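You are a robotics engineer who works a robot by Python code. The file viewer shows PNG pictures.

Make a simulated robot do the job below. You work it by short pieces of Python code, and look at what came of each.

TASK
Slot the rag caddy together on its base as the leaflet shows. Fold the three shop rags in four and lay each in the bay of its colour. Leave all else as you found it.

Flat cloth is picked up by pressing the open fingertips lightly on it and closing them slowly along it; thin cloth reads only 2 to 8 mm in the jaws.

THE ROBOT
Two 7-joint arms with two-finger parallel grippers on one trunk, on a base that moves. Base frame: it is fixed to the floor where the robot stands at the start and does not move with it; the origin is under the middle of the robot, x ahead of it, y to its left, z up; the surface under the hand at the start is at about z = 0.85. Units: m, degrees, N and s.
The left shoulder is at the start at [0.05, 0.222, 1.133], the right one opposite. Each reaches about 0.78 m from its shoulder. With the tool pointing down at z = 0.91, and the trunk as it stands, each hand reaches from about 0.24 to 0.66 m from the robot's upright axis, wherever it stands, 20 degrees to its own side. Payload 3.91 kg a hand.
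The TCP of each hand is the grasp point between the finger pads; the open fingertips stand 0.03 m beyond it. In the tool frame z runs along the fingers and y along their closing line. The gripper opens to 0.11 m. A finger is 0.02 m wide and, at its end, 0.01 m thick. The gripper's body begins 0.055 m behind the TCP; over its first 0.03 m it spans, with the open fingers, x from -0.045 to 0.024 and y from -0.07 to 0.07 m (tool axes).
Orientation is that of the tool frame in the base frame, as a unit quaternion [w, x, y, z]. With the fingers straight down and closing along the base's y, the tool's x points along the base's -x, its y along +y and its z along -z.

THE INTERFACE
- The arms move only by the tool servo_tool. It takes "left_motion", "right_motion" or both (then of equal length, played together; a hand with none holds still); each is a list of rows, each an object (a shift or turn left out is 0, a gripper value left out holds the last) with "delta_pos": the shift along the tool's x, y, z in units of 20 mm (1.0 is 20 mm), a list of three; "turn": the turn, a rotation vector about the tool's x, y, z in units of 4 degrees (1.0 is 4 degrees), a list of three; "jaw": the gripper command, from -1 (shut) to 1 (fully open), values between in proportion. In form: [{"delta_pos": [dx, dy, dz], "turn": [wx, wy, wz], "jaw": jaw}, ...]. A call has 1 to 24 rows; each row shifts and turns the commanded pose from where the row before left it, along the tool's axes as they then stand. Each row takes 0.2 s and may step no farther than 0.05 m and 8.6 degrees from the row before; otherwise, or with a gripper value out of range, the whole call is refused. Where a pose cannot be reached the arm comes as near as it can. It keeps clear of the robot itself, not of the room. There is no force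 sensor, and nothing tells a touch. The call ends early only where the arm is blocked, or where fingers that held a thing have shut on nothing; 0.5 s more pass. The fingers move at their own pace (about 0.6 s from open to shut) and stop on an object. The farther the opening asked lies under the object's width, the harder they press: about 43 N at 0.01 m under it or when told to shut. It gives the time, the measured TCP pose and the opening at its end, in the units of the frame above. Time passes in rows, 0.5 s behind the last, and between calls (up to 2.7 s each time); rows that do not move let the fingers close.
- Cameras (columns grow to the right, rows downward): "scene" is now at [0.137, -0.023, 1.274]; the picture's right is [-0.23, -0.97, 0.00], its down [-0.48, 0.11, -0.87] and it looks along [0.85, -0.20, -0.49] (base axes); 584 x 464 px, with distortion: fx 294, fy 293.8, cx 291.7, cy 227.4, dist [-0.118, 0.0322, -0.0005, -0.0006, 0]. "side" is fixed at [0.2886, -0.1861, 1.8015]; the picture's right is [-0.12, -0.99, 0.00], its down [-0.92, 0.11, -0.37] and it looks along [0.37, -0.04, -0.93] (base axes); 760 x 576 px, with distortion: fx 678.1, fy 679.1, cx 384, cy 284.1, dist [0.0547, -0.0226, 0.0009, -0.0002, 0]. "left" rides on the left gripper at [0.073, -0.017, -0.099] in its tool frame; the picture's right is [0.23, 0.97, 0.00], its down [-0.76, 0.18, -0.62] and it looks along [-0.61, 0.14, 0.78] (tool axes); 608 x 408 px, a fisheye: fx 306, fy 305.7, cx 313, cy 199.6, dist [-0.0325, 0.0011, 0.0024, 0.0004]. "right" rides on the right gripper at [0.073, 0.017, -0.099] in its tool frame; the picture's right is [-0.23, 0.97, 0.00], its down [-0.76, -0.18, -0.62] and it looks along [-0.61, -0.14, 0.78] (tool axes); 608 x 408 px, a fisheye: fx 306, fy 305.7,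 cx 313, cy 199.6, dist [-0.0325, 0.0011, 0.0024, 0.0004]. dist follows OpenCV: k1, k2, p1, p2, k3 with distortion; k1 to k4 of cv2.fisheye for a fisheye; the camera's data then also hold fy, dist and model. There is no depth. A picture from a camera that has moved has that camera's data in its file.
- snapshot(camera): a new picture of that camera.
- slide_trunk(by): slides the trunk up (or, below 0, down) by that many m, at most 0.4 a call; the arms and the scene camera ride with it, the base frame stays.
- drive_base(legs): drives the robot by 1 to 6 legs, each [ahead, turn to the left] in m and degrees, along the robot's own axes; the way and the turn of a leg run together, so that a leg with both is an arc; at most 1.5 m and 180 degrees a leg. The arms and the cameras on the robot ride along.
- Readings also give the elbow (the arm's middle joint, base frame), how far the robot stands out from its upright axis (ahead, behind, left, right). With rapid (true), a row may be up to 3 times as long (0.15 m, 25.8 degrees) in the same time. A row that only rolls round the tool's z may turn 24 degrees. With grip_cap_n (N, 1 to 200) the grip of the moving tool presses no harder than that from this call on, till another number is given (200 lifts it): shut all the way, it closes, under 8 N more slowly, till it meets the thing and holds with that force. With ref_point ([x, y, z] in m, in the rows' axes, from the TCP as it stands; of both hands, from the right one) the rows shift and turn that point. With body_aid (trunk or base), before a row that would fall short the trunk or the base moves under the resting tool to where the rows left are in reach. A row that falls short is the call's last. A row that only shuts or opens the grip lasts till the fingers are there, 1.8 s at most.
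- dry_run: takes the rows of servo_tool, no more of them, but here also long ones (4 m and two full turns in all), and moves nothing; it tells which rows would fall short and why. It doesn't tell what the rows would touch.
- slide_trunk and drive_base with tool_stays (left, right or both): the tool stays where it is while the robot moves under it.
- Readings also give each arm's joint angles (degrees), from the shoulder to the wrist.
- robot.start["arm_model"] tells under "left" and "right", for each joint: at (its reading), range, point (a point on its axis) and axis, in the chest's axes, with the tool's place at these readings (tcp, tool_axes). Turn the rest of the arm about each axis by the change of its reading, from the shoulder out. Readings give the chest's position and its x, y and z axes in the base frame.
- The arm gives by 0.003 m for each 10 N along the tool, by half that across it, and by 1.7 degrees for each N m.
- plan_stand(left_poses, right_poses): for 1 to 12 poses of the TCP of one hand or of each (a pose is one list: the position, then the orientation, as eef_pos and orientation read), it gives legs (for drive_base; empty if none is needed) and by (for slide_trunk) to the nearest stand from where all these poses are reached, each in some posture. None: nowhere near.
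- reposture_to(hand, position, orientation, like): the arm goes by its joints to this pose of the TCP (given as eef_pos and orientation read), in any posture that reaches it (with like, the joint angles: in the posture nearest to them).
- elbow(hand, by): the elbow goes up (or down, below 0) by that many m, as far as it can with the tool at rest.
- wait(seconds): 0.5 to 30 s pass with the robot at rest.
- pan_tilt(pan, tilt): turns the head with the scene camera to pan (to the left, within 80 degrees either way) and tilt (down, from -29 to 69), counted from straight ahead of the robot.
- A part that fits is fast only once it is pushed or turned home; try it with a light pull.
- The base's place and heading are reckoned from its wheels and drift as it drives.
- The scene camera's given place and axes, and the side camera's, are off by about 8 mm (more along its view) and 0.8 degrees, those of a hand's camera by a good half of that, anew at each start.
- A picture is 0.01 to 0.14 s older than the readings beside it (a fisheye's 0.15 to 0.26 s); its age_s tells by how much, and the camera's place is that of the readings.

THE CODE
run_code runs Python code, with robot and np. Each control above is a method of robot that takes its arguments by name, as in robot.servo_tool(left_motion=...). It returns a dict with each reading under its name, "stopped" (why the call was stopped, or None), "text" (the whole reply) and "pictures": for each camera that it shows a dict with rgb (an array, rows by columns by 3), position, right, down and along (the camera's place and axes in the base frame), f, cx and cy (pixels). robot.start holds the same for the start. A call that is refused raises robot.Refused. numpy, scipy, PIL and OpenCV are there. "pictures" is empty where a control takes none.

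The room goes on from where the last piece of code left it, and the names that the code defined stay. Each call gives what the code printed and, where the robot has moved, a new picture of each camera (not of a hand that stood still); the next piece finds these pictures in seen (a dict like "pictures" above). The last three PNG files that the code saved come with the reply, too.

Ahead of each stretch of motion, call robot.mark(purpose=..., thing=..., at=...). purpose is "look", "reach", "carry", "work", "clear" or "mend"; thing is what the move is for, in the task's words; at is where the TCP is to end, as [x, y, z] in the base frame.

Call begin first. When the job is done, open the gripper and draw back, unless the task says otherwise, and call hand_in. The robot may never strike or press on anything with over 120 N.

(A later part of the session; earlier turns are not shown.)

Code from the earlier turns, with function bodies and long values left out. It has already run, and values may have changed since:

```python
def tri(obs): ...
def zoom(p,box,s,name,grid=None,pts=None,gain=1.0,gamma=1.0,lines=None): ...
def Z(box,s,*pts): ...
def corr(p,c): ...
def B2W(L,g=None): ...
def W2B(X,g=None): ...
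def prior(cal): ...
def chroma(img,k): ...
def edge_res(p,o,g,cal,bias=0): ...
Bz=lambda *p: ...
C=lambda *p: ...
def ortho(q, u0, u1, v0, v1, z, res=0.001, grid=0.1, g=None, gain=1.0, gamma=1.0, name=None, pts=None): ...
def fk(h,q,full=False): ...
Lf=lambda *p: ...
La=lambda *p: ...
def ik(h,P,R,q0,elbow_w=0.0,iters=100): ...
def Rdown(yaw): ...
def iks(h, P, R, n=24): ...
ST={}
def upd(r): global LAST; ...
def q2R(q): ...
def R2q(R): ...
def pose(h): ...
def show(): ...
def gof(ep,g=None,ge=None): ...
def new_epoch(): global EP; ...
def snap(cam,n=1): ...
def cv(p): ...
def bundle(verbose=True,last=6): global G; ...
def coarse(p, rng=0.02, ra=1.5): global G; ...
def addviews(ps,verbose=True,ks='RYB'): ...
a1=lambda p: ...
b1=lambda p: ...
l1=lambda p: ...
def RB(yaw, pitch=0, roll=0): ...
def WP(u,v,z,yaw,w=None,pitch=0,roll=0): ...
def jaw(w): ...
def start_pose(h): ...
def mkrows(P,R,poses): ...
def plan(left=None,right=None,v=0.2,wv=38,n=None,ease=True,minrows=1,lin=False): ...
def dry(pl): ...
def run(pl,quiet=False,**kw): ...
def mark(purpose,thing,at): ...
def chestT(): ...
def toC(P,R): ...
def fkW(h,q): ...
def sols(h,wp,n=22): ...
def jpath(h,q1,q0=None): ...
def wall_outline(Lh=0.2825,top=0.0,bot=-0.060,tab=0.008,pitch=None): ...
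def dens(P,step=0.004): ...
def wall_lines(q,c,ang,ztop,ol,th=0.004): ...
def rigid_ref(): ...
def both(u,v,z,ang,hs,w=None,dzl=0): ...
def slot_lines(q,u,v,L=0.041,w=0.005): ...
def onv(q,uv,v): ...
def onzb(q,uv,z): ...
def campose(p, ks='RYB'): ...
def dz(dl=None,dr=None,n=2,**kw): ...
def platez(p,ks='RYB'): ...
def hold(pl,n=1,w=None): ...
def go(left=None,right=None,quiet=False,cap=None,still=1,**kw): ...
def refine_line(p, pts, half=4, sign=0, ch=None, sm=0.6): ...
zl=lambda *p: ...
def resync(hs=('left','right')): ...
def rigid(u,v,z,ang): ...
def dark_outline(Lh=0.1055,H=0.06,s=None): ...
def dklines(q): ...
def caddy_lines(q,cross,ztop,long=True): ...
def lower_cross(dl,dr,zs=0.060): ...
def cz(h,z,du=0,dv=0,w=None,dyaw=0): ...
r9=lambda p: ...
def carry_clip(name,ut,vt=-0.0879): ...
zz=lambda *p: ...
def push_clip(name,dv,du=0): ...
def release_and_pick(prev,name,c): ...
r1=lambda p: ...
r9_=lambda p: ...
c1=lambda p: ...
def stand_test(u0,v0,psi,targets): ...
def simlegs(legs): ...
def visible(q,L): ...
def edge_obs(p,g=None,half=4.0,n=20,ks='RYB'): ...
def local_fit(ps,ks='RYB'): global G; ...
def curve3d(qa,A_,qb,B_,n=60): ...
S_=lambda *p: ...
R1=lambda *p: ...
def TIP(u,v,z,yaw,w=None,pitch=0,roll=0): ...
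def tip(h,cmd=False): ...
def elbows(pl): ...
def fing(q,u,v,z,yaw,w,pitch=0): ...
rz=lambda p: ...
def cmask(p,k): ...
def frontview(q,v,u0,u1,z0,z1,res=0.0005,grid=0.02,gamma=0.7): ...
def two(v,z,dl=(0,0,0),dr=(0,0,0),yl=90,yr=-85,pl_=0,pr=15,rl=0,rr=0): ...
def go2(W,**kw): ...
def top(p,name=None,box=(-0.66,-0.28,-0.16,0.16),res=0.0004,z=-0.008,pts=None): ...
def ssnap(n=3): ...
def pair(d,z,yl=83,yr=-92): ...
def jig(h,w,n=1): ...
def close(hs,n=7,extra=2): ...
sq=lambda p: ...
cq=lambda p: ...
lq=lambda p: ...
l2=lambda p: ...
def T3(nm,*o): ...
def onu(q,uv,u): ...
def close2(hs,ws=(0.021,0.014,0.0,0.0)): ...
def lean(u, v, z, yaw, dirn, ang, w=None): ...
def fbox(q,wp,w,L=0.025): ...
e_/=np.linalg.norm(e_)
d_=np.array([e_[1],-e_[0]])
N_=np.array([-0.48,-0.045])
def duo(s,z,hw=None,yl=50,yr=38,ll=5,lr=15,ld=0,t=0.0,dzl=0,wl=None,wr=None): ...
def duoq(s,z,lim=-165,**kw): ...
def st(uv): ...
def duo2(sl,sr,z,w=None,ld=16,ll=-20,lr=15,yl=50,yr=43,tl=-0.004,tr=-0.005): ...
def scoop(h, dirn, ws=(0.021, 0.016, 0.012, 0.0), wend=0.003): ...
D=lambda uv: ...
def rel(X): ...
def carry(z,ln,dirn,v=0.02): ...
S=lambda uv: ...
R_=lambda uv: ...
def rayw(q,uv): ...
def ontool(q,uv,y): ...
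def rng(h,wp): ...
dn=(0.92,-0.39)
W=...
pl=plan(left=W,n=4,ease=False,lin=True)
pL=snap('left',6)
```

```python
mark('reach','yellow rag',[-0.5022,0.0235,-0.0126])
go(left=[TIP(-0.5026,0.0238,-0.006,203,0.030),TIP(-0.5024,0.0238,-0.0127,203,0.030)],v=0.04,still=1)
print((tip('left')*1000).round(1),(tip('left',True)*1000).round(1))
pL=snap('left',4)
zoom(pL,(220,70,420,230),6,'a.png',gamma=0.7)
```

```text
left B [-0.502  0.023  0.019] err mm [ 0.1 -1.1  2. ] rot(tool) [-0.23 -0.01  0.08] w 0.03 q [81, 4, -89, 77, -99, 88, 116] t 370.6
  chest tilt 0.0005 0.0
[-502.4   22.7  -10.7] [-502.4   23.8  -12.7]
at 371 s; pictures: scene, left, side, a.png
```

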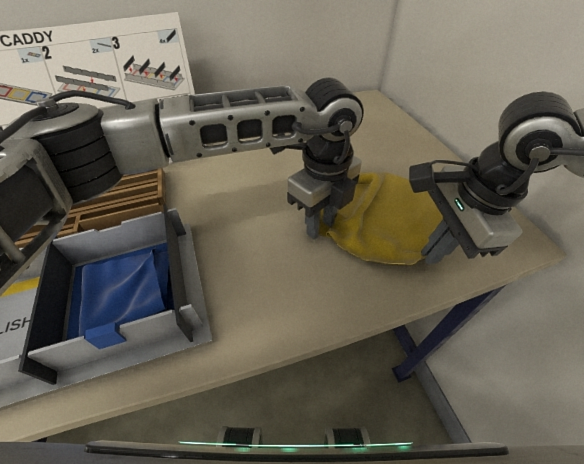

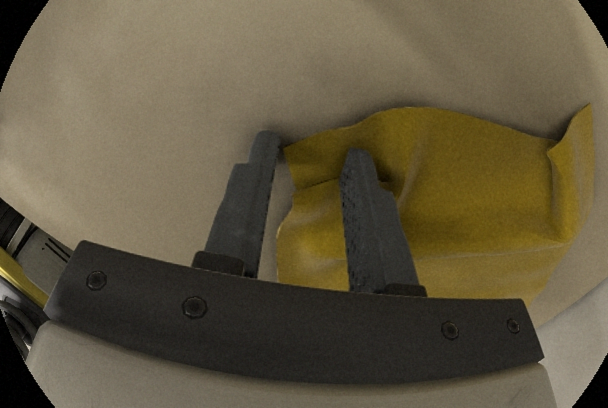

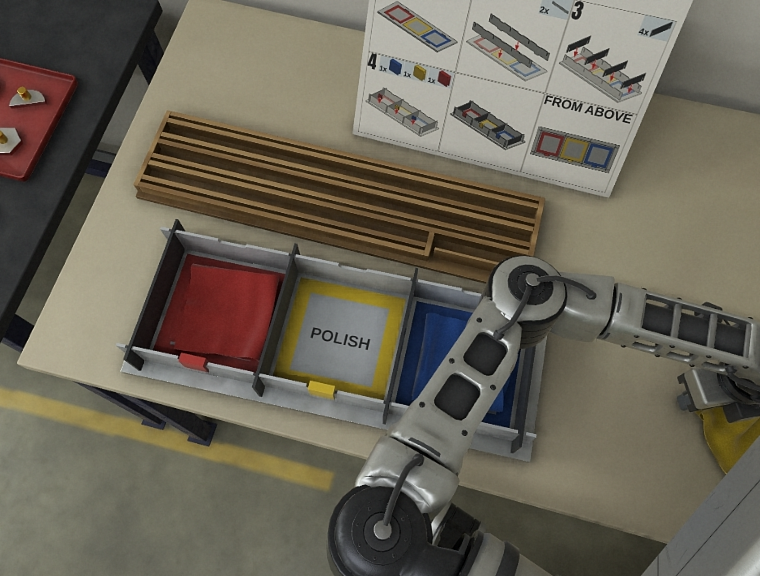

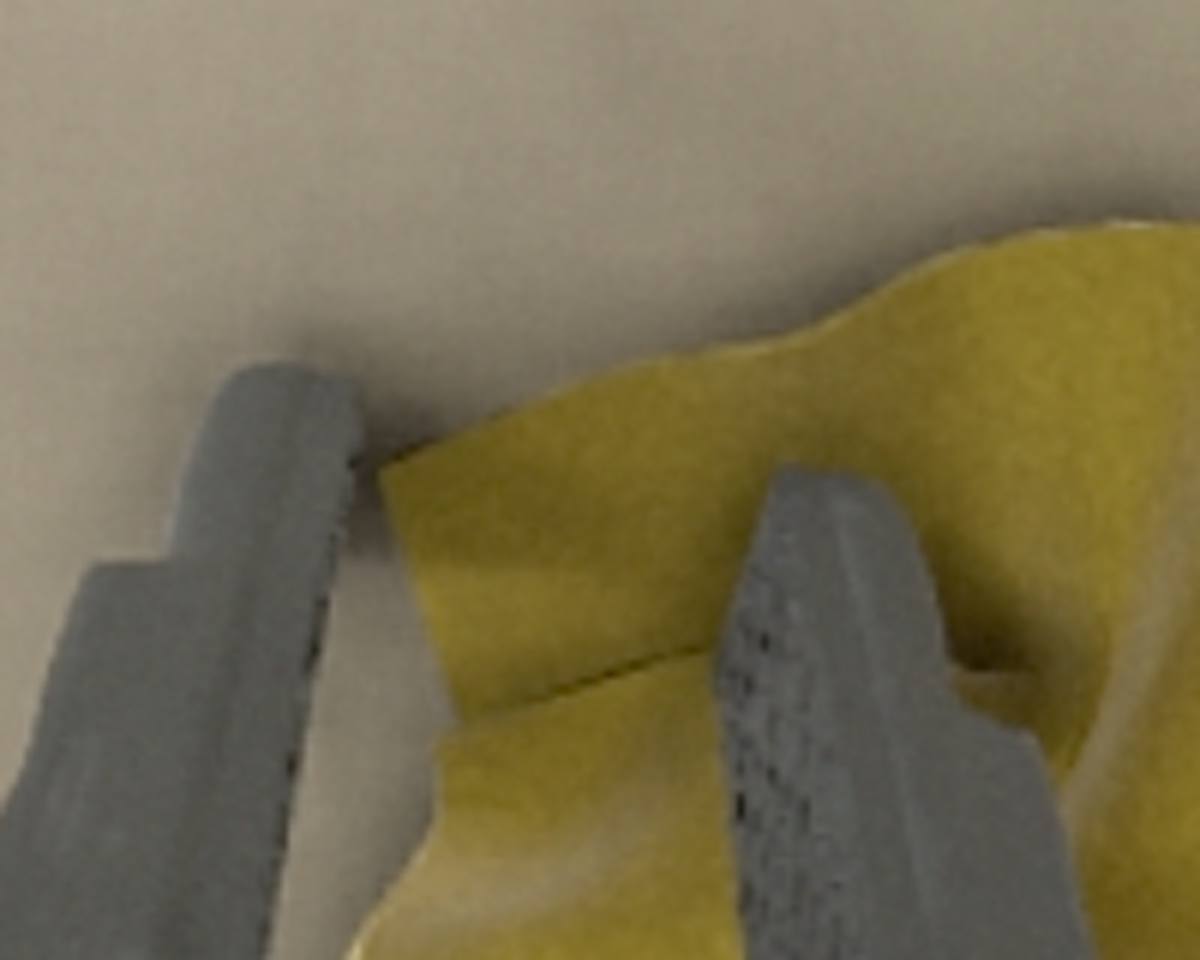

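```python
mark('work','yellow rag',[-0.502,0.024,-0.0126])
W=[TIP(-0.5020,0.0242,-0.0127,203,0.024),TIP(-0.5016,0.0246,-0.0127,203,0.019),TIP(-0.5012,0.0250,-0.0127,203,0.014)]
pl=plan(left=W,n=3,ease=False,lin=True)
run(pl)
pL=snap('left',4)
zoom(pL,(240,90,400,220),7,'a.png',gamma=0.7)
```

```text
left B [-0.502  0.023  0.019] err mm [-1.  -1.8  2.1] rot(tool) [0.  0.  0.2] w 0.0141 q [81, 4, -89, 77, -99, 88, 116] t 376.6
at 377 s; pictures: scene, left, side, a.png
```

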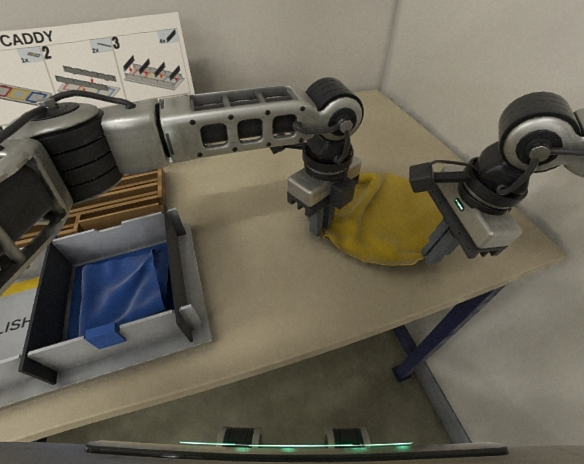

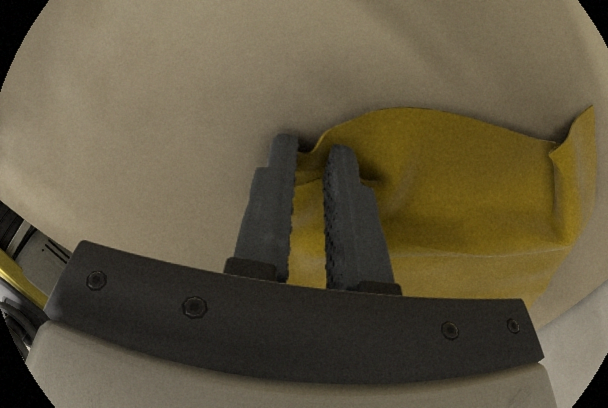

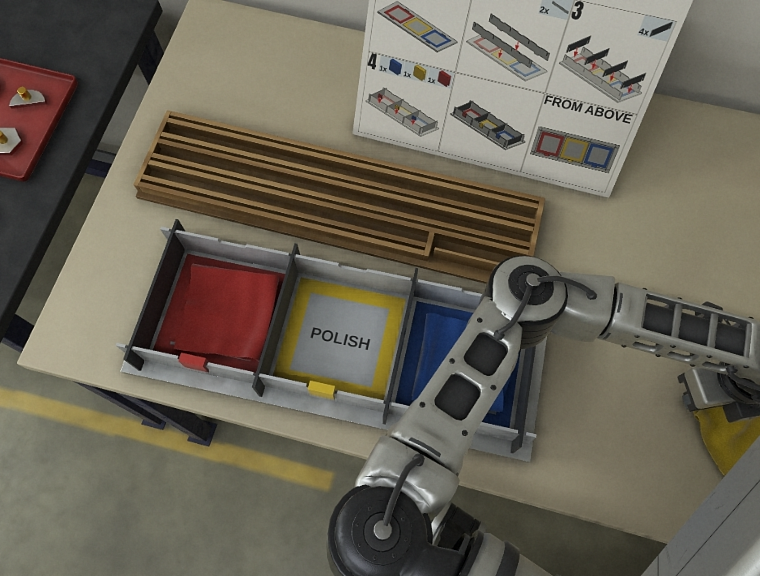

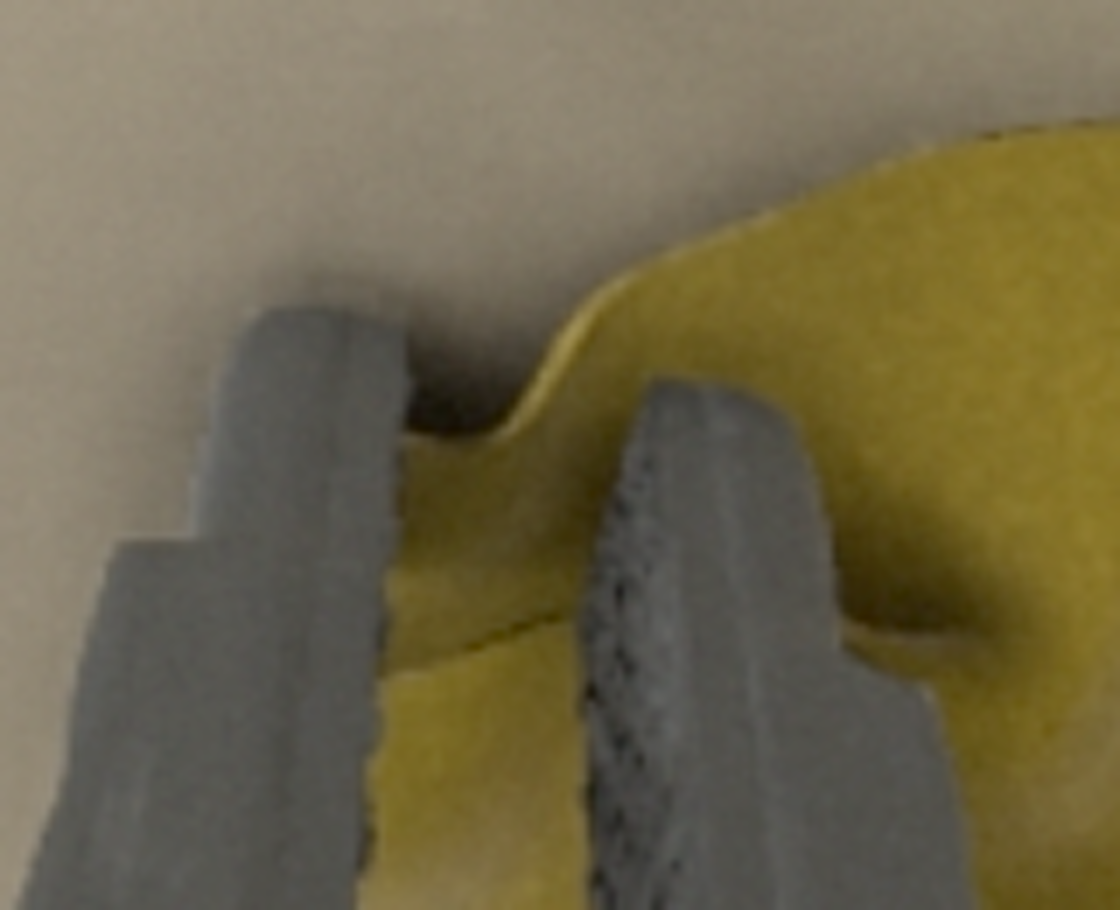

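```python
W=[TIP(-0.5010,0.0256,-0.0122,203,0.0)]
pl=plan(left=W,n=1,ease=False,lin=True)
run(pl)
print(ST['left_gripper_width'],ST['right_gripper_width'])
pL=snap('left',2)
zoom(pL,(240,90,400,220),7,'a.png',gamma=0.7)
```

```text
left B [-0.501  0.025  0.02 ] err mm [-0.3 -1.1  2.1] rot(tool) [ 0.01 -0.34 -0.03] w 0.0024 q [81, 4, -89, 77, -98, 88, 116] t 381.8
0.0024 0.0024
at 382 s; pictures: scene, left, side, a.png
```

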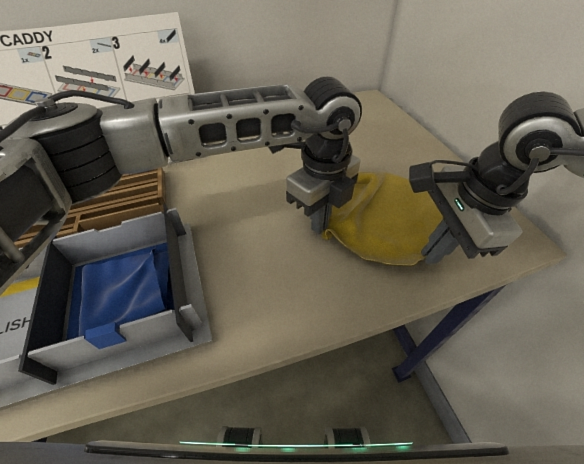

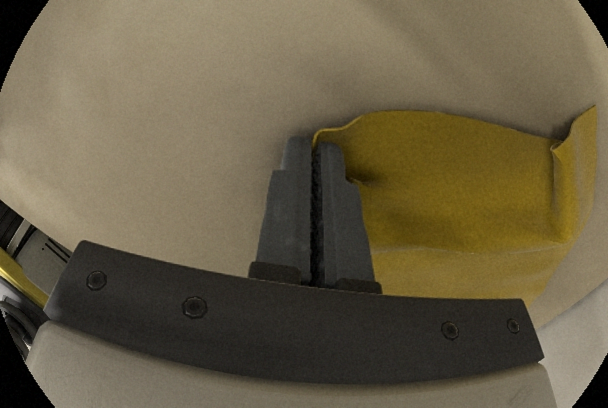

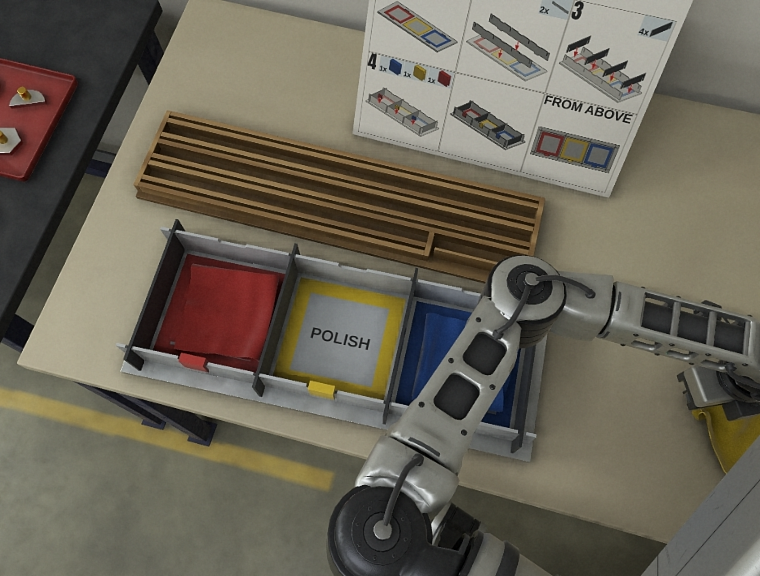

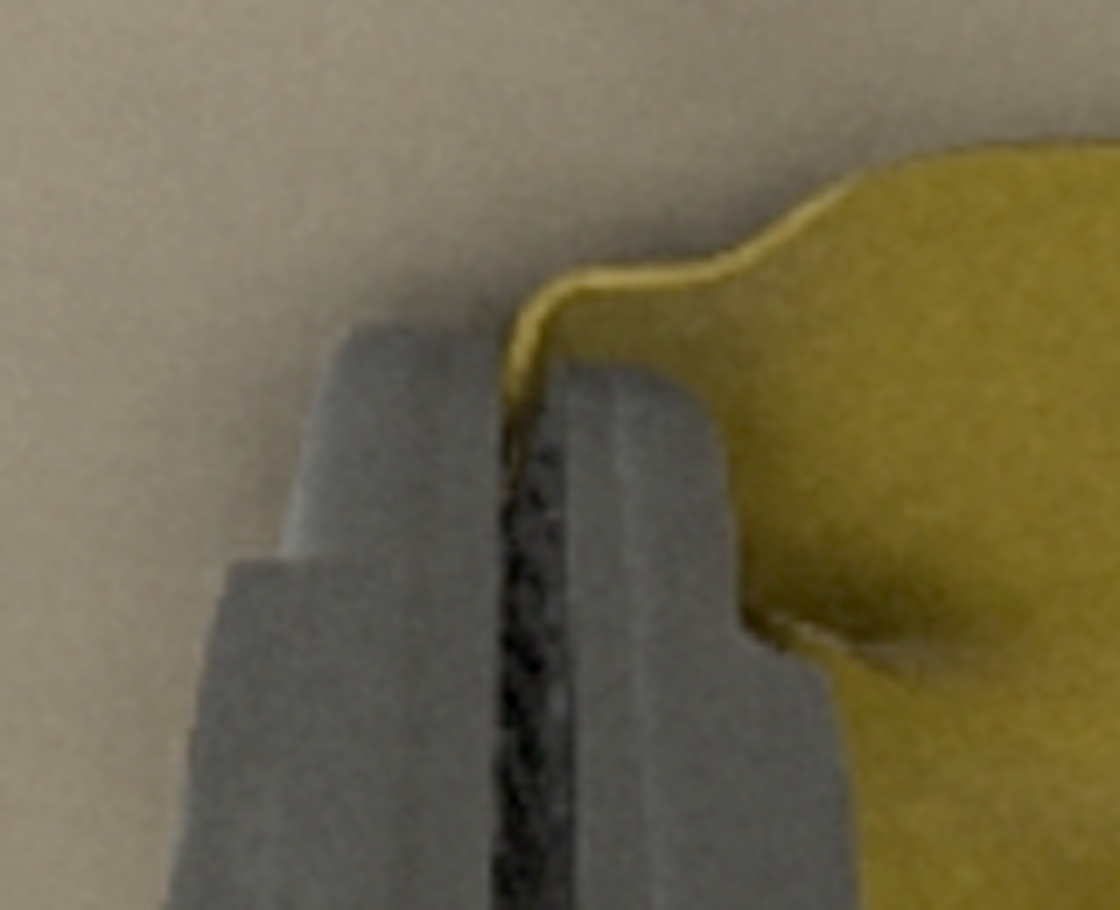

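```python
L_,R_=duo(0,0.1,ld=16,ll=0,lr=0)
print(type(L_),len(L_)); 
zb=W2B(L_[0]-0.1*L_[1][:,2])-W2B(L_[0]); print('lean dir for ld=16',zb, 'd',d_)
def duoy(s,z,hw=0.110,ll=15,lr=15,ld=0,t=0.0,dzl=0,yl=230,yr=-130,w=0.0,sl=0.0,sr=0.0):
    out=[]
    for sg,l,y,dz,ds in ((1,ll,yl,dzl,sl),(-1,lr,yr,0,sr)):
        p=N_+(t+sg*hw)*e_+(s+ds)*d_
        lv=sg*l*e_+ld*d_; a=np.linalg.norm(lv)
        out.append(lean(p[0],p[1],z+dz,y,lv/a if a>1e-6 else (1,0),a,w))
    return tuple(out)
print(st(np.array([tip('left')[:2],tip('right')[:2]])))
A=[duoy(-0.052,0.035,hw=0.092,ll=3,lr=9,t=-0.058,yl=209,yr=-106,sl=-0.010,sr=0.017),
   duoy(-0.035,0.10,hw=0.096,ll=8,lr=11,t=-0.04,yl=220,yr=-118,sl=-0.005,sr=0.008),
   duoy(-0.02,0.16,hw=0.10,ll=12,lr=13,t=-0.02,yl=228,yr=-127)]
Bq=[duoy(-0.005,0.22,hw=0.106,t=-0.005),duoy(0.008,0.262),duoy(0.008,0.243),duoy(-0.06,0.184),duoy(-0.135,0.108),duoy(-0.078,0.092,ld=10),duoy(-0.022,0.013,ld=16)]
pl=plan(left=[a for a,b in A+Bq],right=[b for a,b in A+Bq],v=0.25,wv=40)
elbows(pl)
print(len(pl['left']))
r=dry({h:p[:24] for h,p in pl.items()})
```

```text
<class 'tuple'> 3
lean dir for ld=16 [[ 0.018 -0.021  0.096]] d [ 0.639 -0.769]
[[-0.067  0.028]
 [-0.035 -0.15 ]]
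right elbow min u -0.821 18 / 18
18
18 rows; every row is in reach
at 382 s; pictures: scene, side
```

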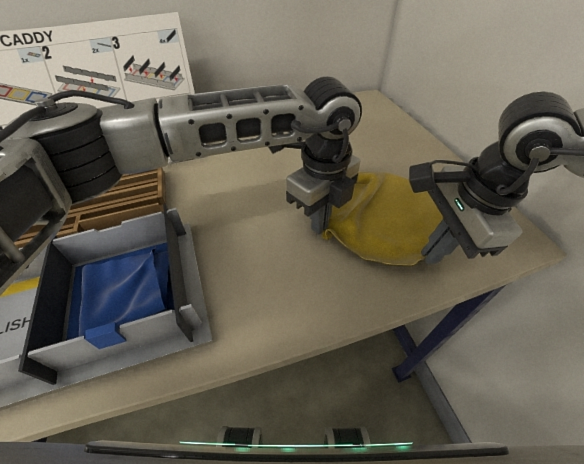

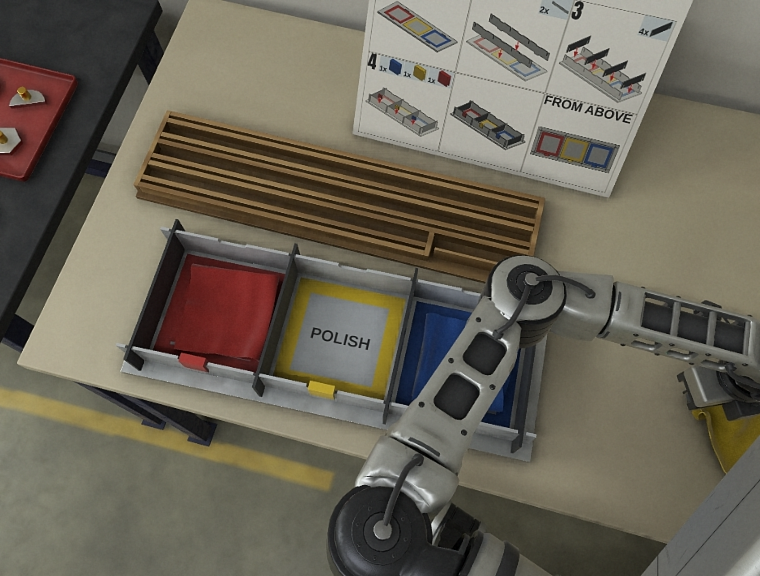

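```python
mark('work','yellow rag',[-0.46,0.02,0.10])
pl=plan(left=[a for a,b in A[:2]],right=[b for a,b in A[:2]],v=0.14,wv=35)
pl=hold(pl,1) or pl
run(pl)
ps=snap('scene',1)
zoom(ps,(250,100,490,300),4,'b.png',gamma=0.7)
```

```text
left B [-0.459  0.023  0.13 ] err mm [-0.1 -1.  -0.2] rot(tool) [0.53 0.12 0.04] w 0.0021 q [88, 16, -78, 89, -87, 95, 134] t 383.6
right B [-0.605 -0.115  0.128] err mm [ 1.1  0.3 -1.4] rot(tool) [-0.09  0.05  0.42] w 0.0024 q [104, 62, -96, 127, -80, 80, -18] t 383.6
at 384 s; pictures: scene, right, left, side, b.png
```

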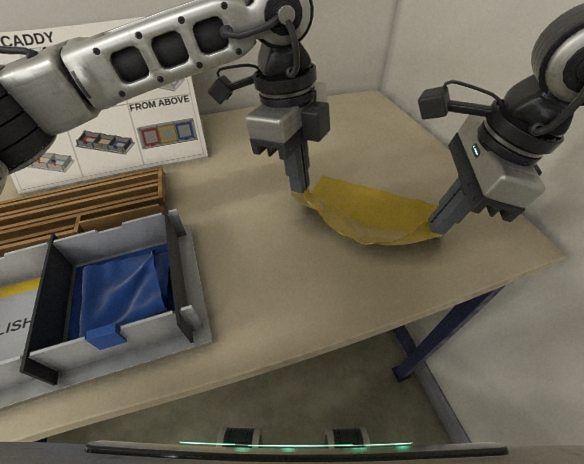

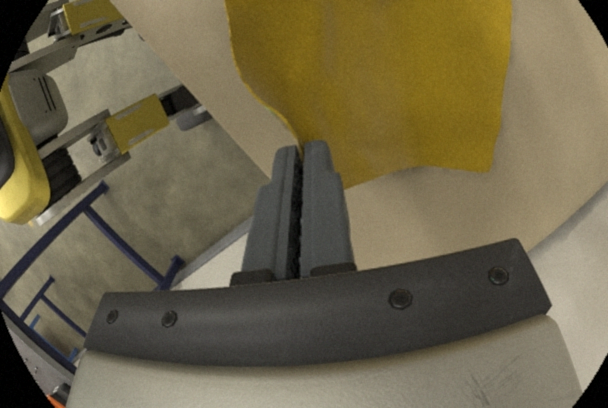

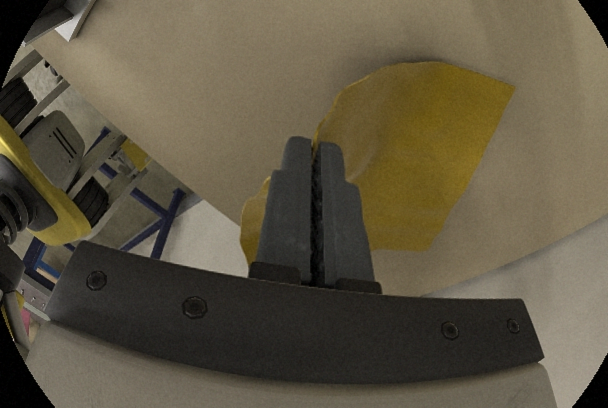

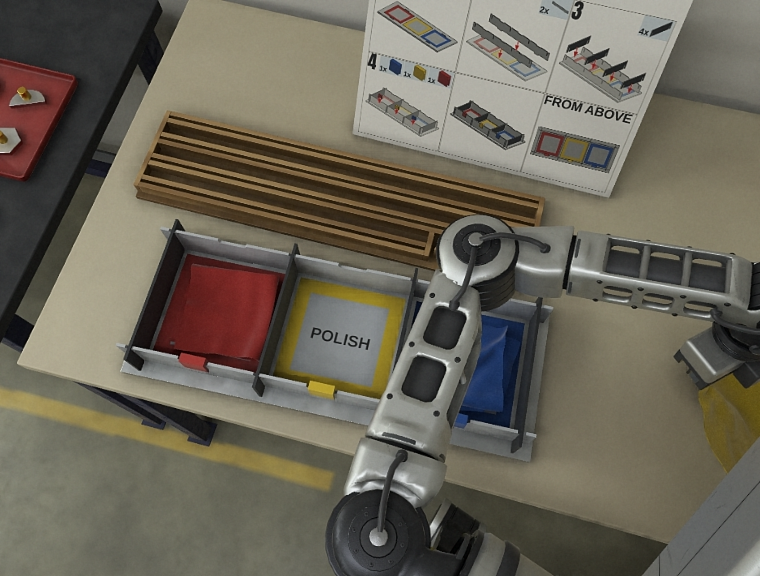

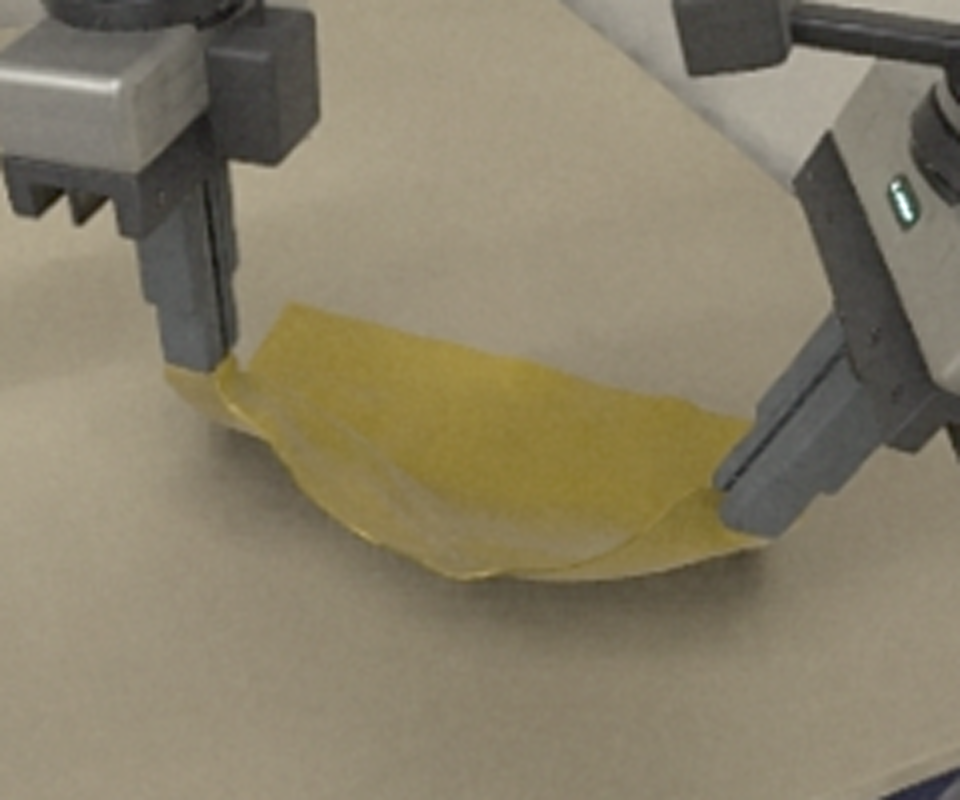

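```python
pL=snap('left',4); pr=snap('right',4); ps=snap('scene',4)
top(pL,'a.png',box=(-0.78,-0.38,-0.16,0.2),res=0.0004,z=-0.0095)
top(pr,'b.png',box=(-0.78,-0.38,-0.16,0.2),res=0.0004,z=-0.0095)
zoom(ps,(280,150,470,270),6,'c.png',gamma=0.7)
```

```text
at 384 s; pictures: a.png, b.png, c.png
```

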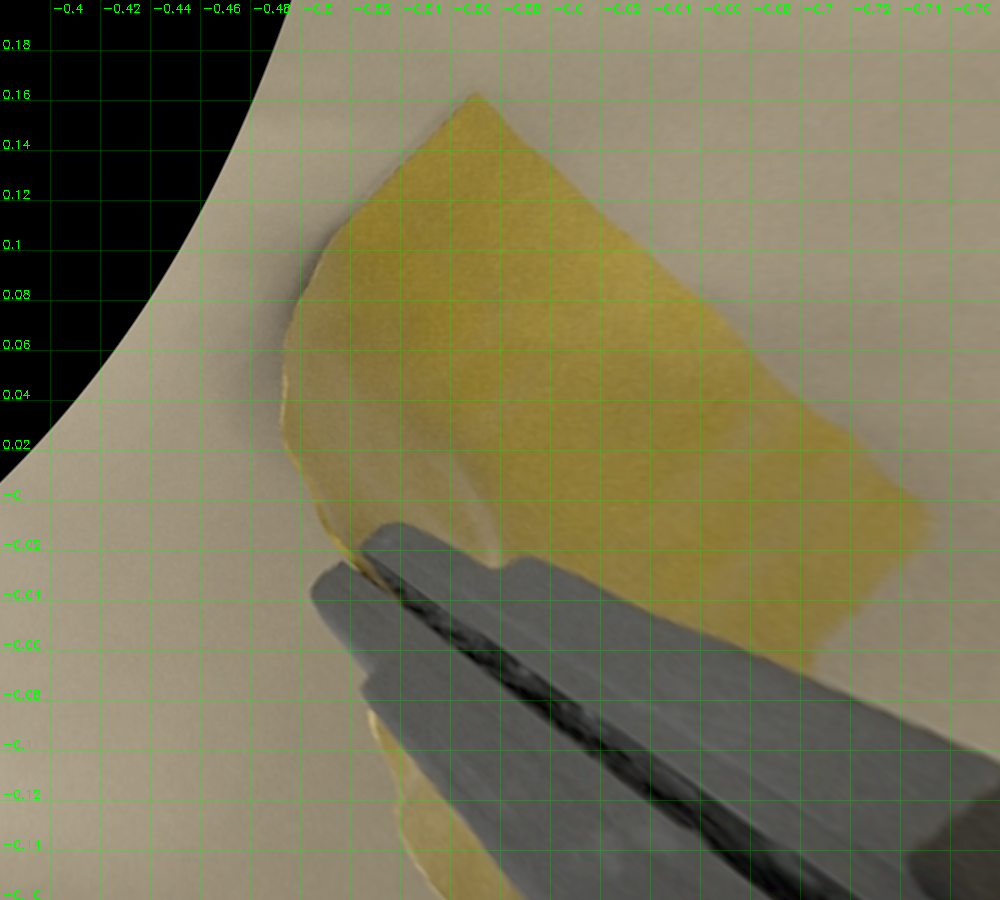

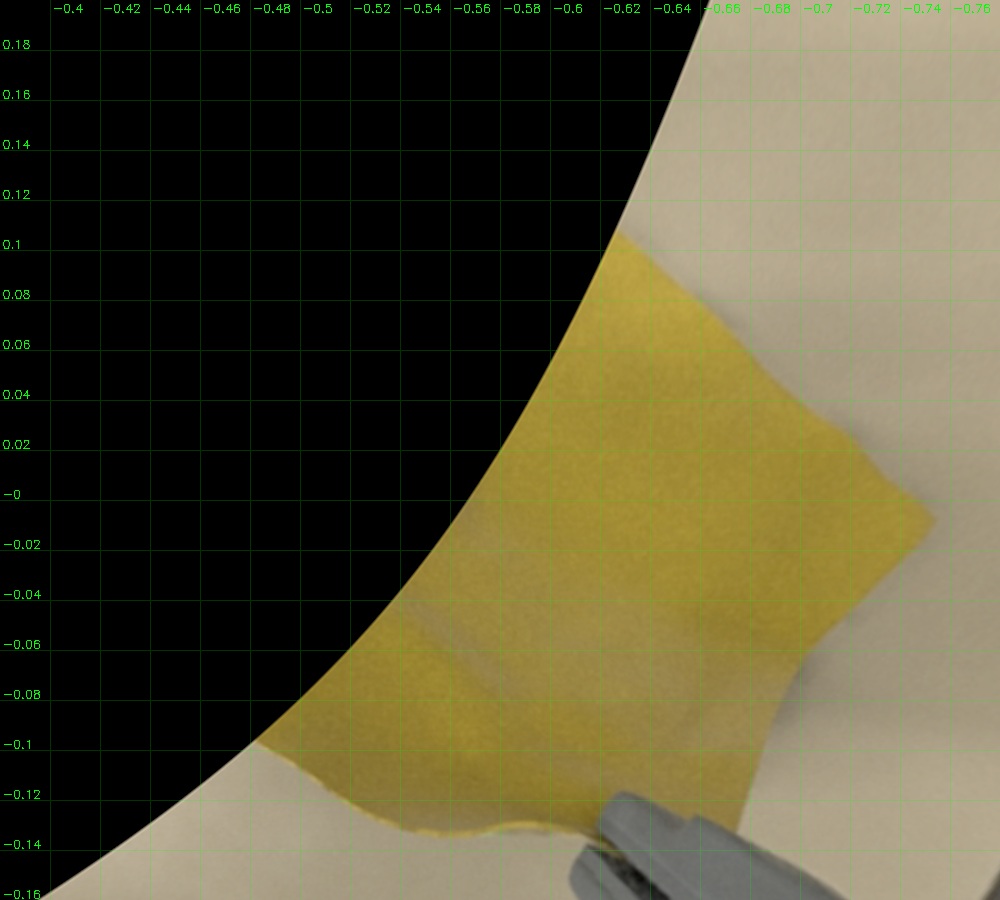

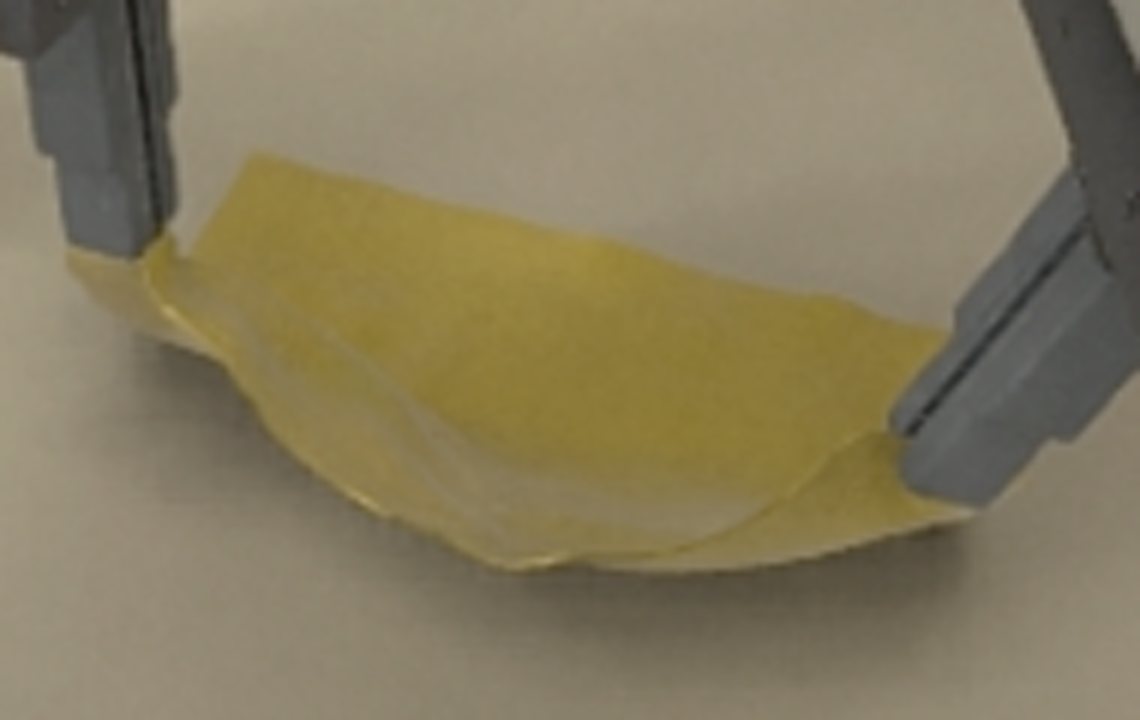

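```python
A=[duoy(0.005,0.116,hw=0.102,ll=12,lr=11,t=-0.03,yl=226,yr=-126,ld=-2),duoy(0.045,0.127,hw=0.105,ll=14,lr=11,t=-0.02,yl=228,yr=-132,ld=-5)]
Bq=[duoy(0.005,0.118,hw=0.105,t=-0.024,ld=-7,ll=14,lr=12,yl=226,yr=-134),duoy(-0.04,0.092,hw=0.105,t=-0.028,ld=-11,ll=14,lr=14,yl=226,yr=-134),duoy(-0.07,0.058,hw=0.105,t=-0.031,ld=-14,yl=226,yr=-134),duoy(-0.09,0.013,hw=0.105,t=-0.033,ld=-16,yl=226,yr=-134),duoy(-0.125,0.02,hw=0.112,t=-0.036,ld=-16,yl=226,yr=-134)]
pl=plan(left=[a for a,b in A+Bq],right=[b for a,b in A+Bq],v=0.15,wv=40)
elbows(pl)
r=dry(pl)
print(r['text'])
```

```text
right elbow min u -0.819 12 / 12
12 rows; every row is in reach
every row is in reach
at 384 s; pictures: scene, side
```

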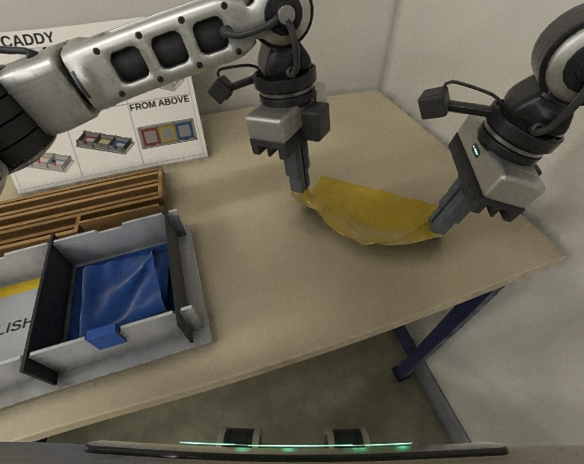

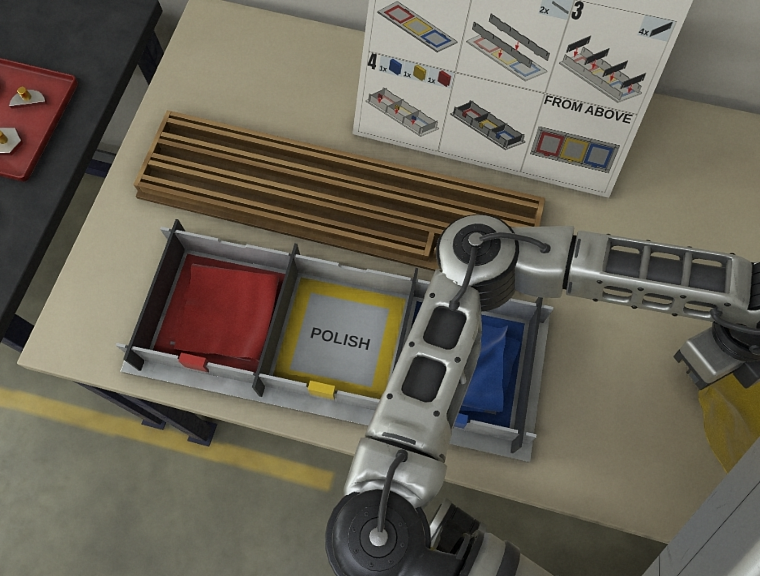

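```python
mark('work','yellow rag',[-0.386,-0.025,0.127])
pl=plan(left=[a for a,b in A],right=[b for a,b in A],v=0.10,wv=35)
pl=hold(pl,2) or pl
run(pl)
pL=snap('left',4); pr=snap('right',4); ps=snap('scene',4)
top(pL,'a.png',box=(-0.74,-0.34,-0.20,0.16),res=0.0004,z=-0.0095)
top(pr,'b.png',box=(-0.74,-0.34,-0.20,0.16),res=0.0004,z=-0.0095)
top(ps,'c.png',box=(-0.74,-0.34,-0.20,0.16),res=0.0004,z=-0.0095)
```

```text
left B [-0.382 -0.02   0.156] err mm [-0.4 -1.3 -0. ] rot(tool) [ 0.25 -0.04 -0.38] w 0.0021 q [86, 30, -72, 108, -76, 97, 149] t 385.4
right B [-0.552 -0.161  0.155] err mm [ 1.3  0.2 -1.4] rot(tool) [0.04 0.11 0.1 ] w 0.0024 q [108, 60, -92, 136, -70, 82, 7] t 385.4
at 386 s; pictures: scene, right, left, side, a.png, b.png, c.png
```

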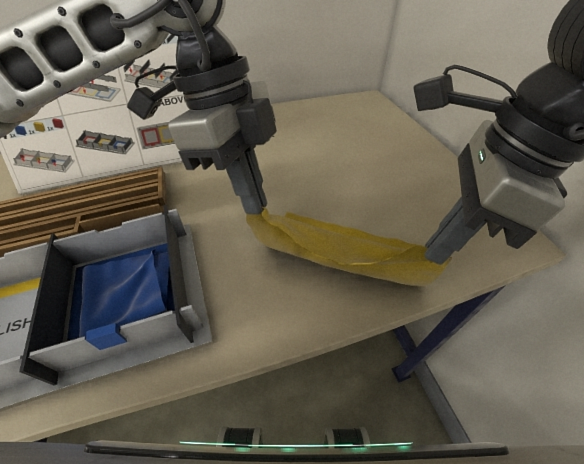

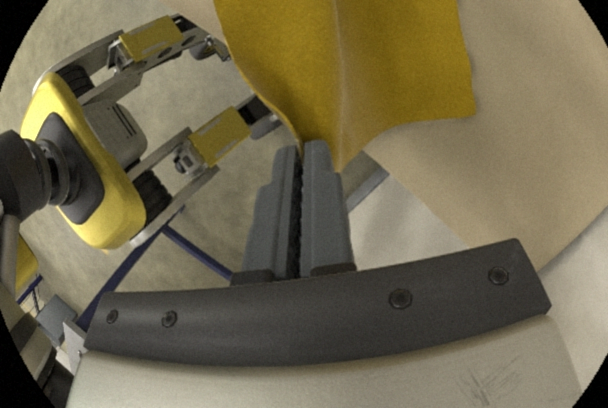

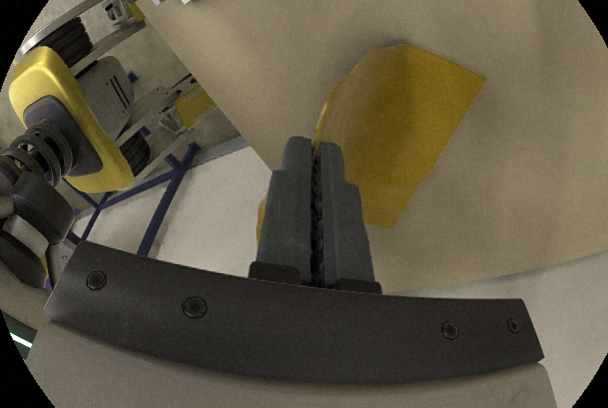

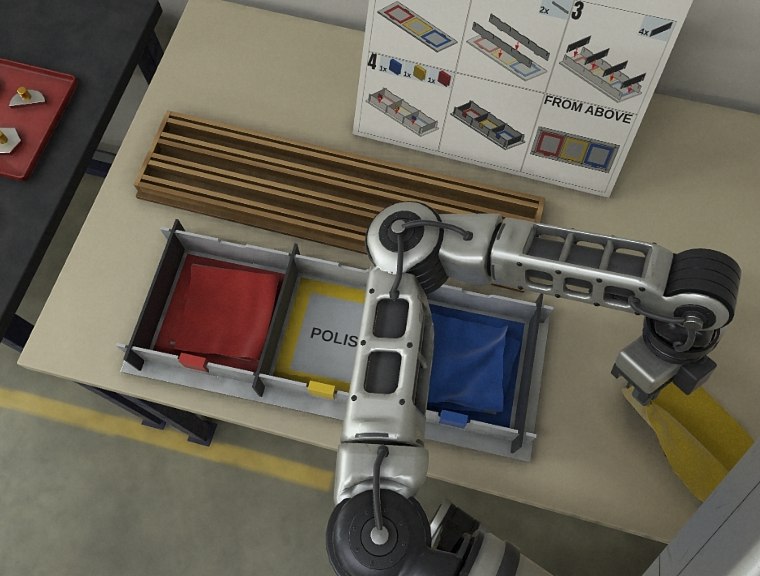

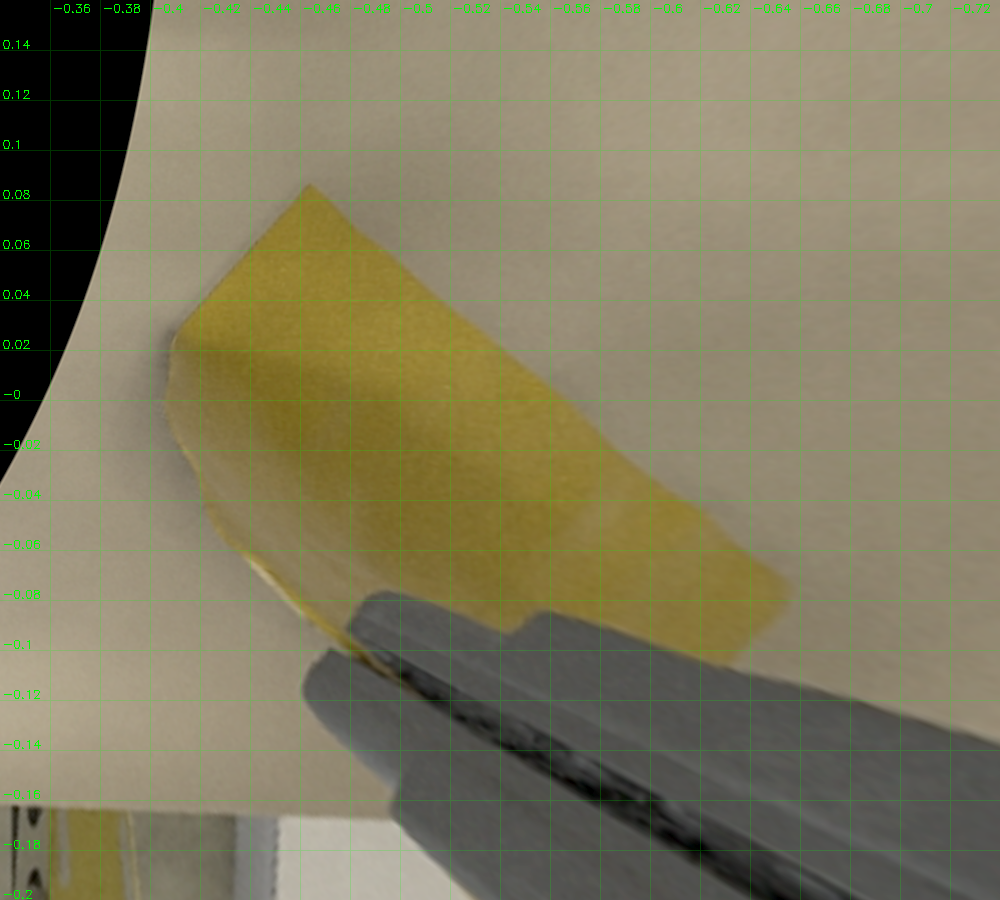

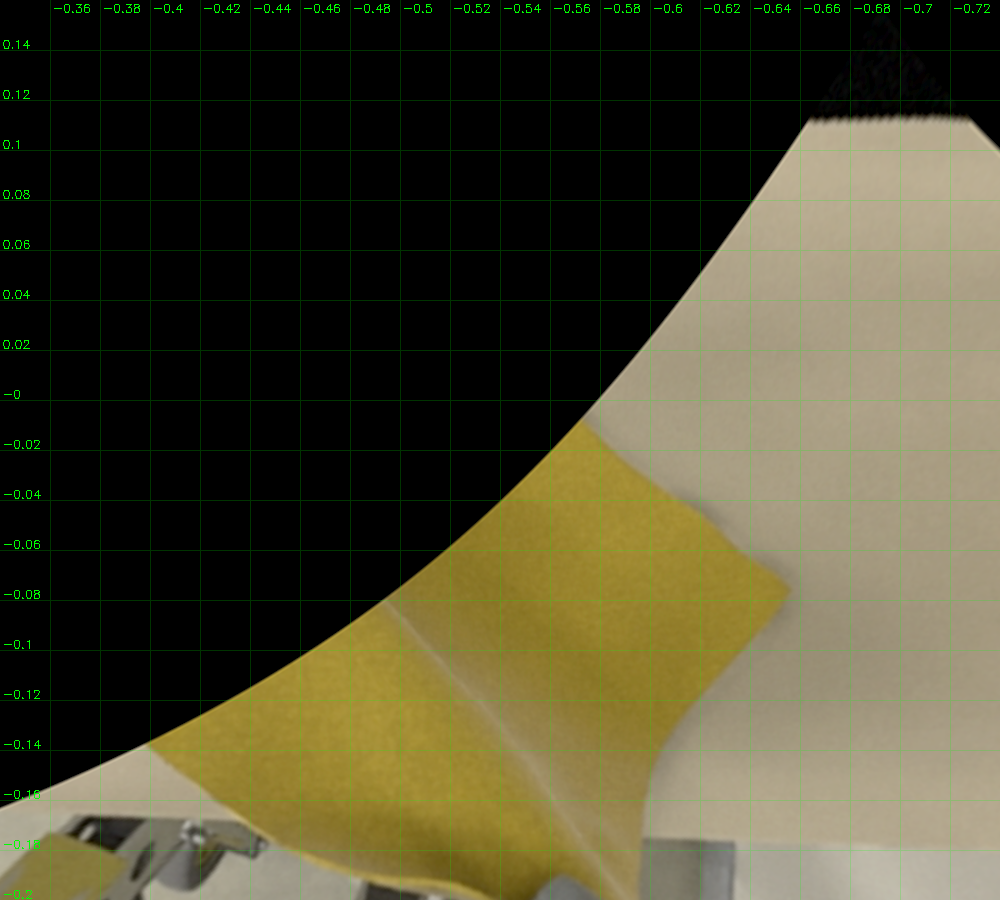

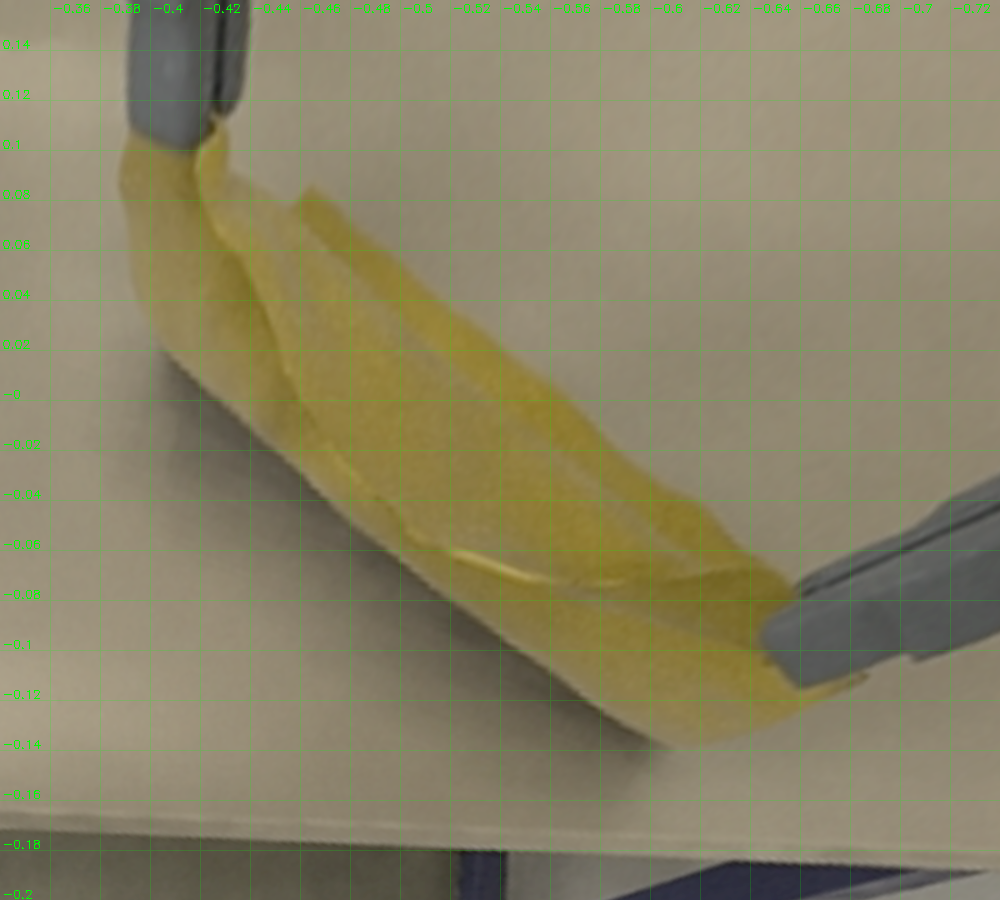

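```python
print(st(np.array([[-0.464,0.087],[-0.656,-0.076]])))
F=[duoy(0.015,0.119,hw=0.105,t=-0.023,ld=-9,ll=21,lr=15,yl=229,yr=-131),
   duoy(-0.02,0.096,hw=0.105,t=-0.026,ld=-15,ll=28,lr=21,yl=230,yr=-130),
   duoy(-0.045,0.063,hw=0.105,t=-0.028,ld=-20,ll=31,lr=25,yl=230,yr=-130),
   duoy(-0.059,0.032,hw=0.105,t=-0.029,ld=-23,ll=32,lr=27,yl=230,yr=-130)]
pl=plan(left=[a for a,b in F],right=[b for a,b in F],v=0.09,wv=30)
pl=hold(pl,2) or pl
elbows(pl)
r=dry(pl)
print(r['text'])
print(W2B(np.array(ST['right_elbow'])))
for a,b in F[-1:]:
    for h,wp in (('left',a),('right',b)):
        p,R=wp[0],wp[1]
        pts=[p+R@np.array([x,y,z]) for x in (-0.045,0.024) for y in (-0.07,0.07) for z in (-0.055,-0.085)]+[p+R@np.array([0.073+dx,(-0.017 if h=='left' else 0.017)+dy,-0.099+dz]) for dx in (-.022,.022) for dy in (-.022,.022) for dz in (-.022,.012)]
        Bp=np.array([W2B(x) for x in pts]).reshape(-1,3)
        print(h,'min z',Bp[:,2].min().round(3),'u range',Bp[:,0].min().round(3),Bp[:,0].max().round(3),'y axis',(W2B(p+R[:,1])-W2B(p)).round(2))
```

```text
[[-0.091  0.097]
 [-0.089 -0.155]]
right elbow min u -0.823 12 / 12
12 rows; every row is in reach
every row is in reach
[[-0.816 -0.351  0.318]]
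left min z 0.059 u range -0.525 -0.34 y axis [[-0.68  0.64 -0.37]]
right min z 0.055 u range -0.752 -0.619 y axis [[-0.52  0.76 -0.38]]
at 386 s; pictures: scene, side
```

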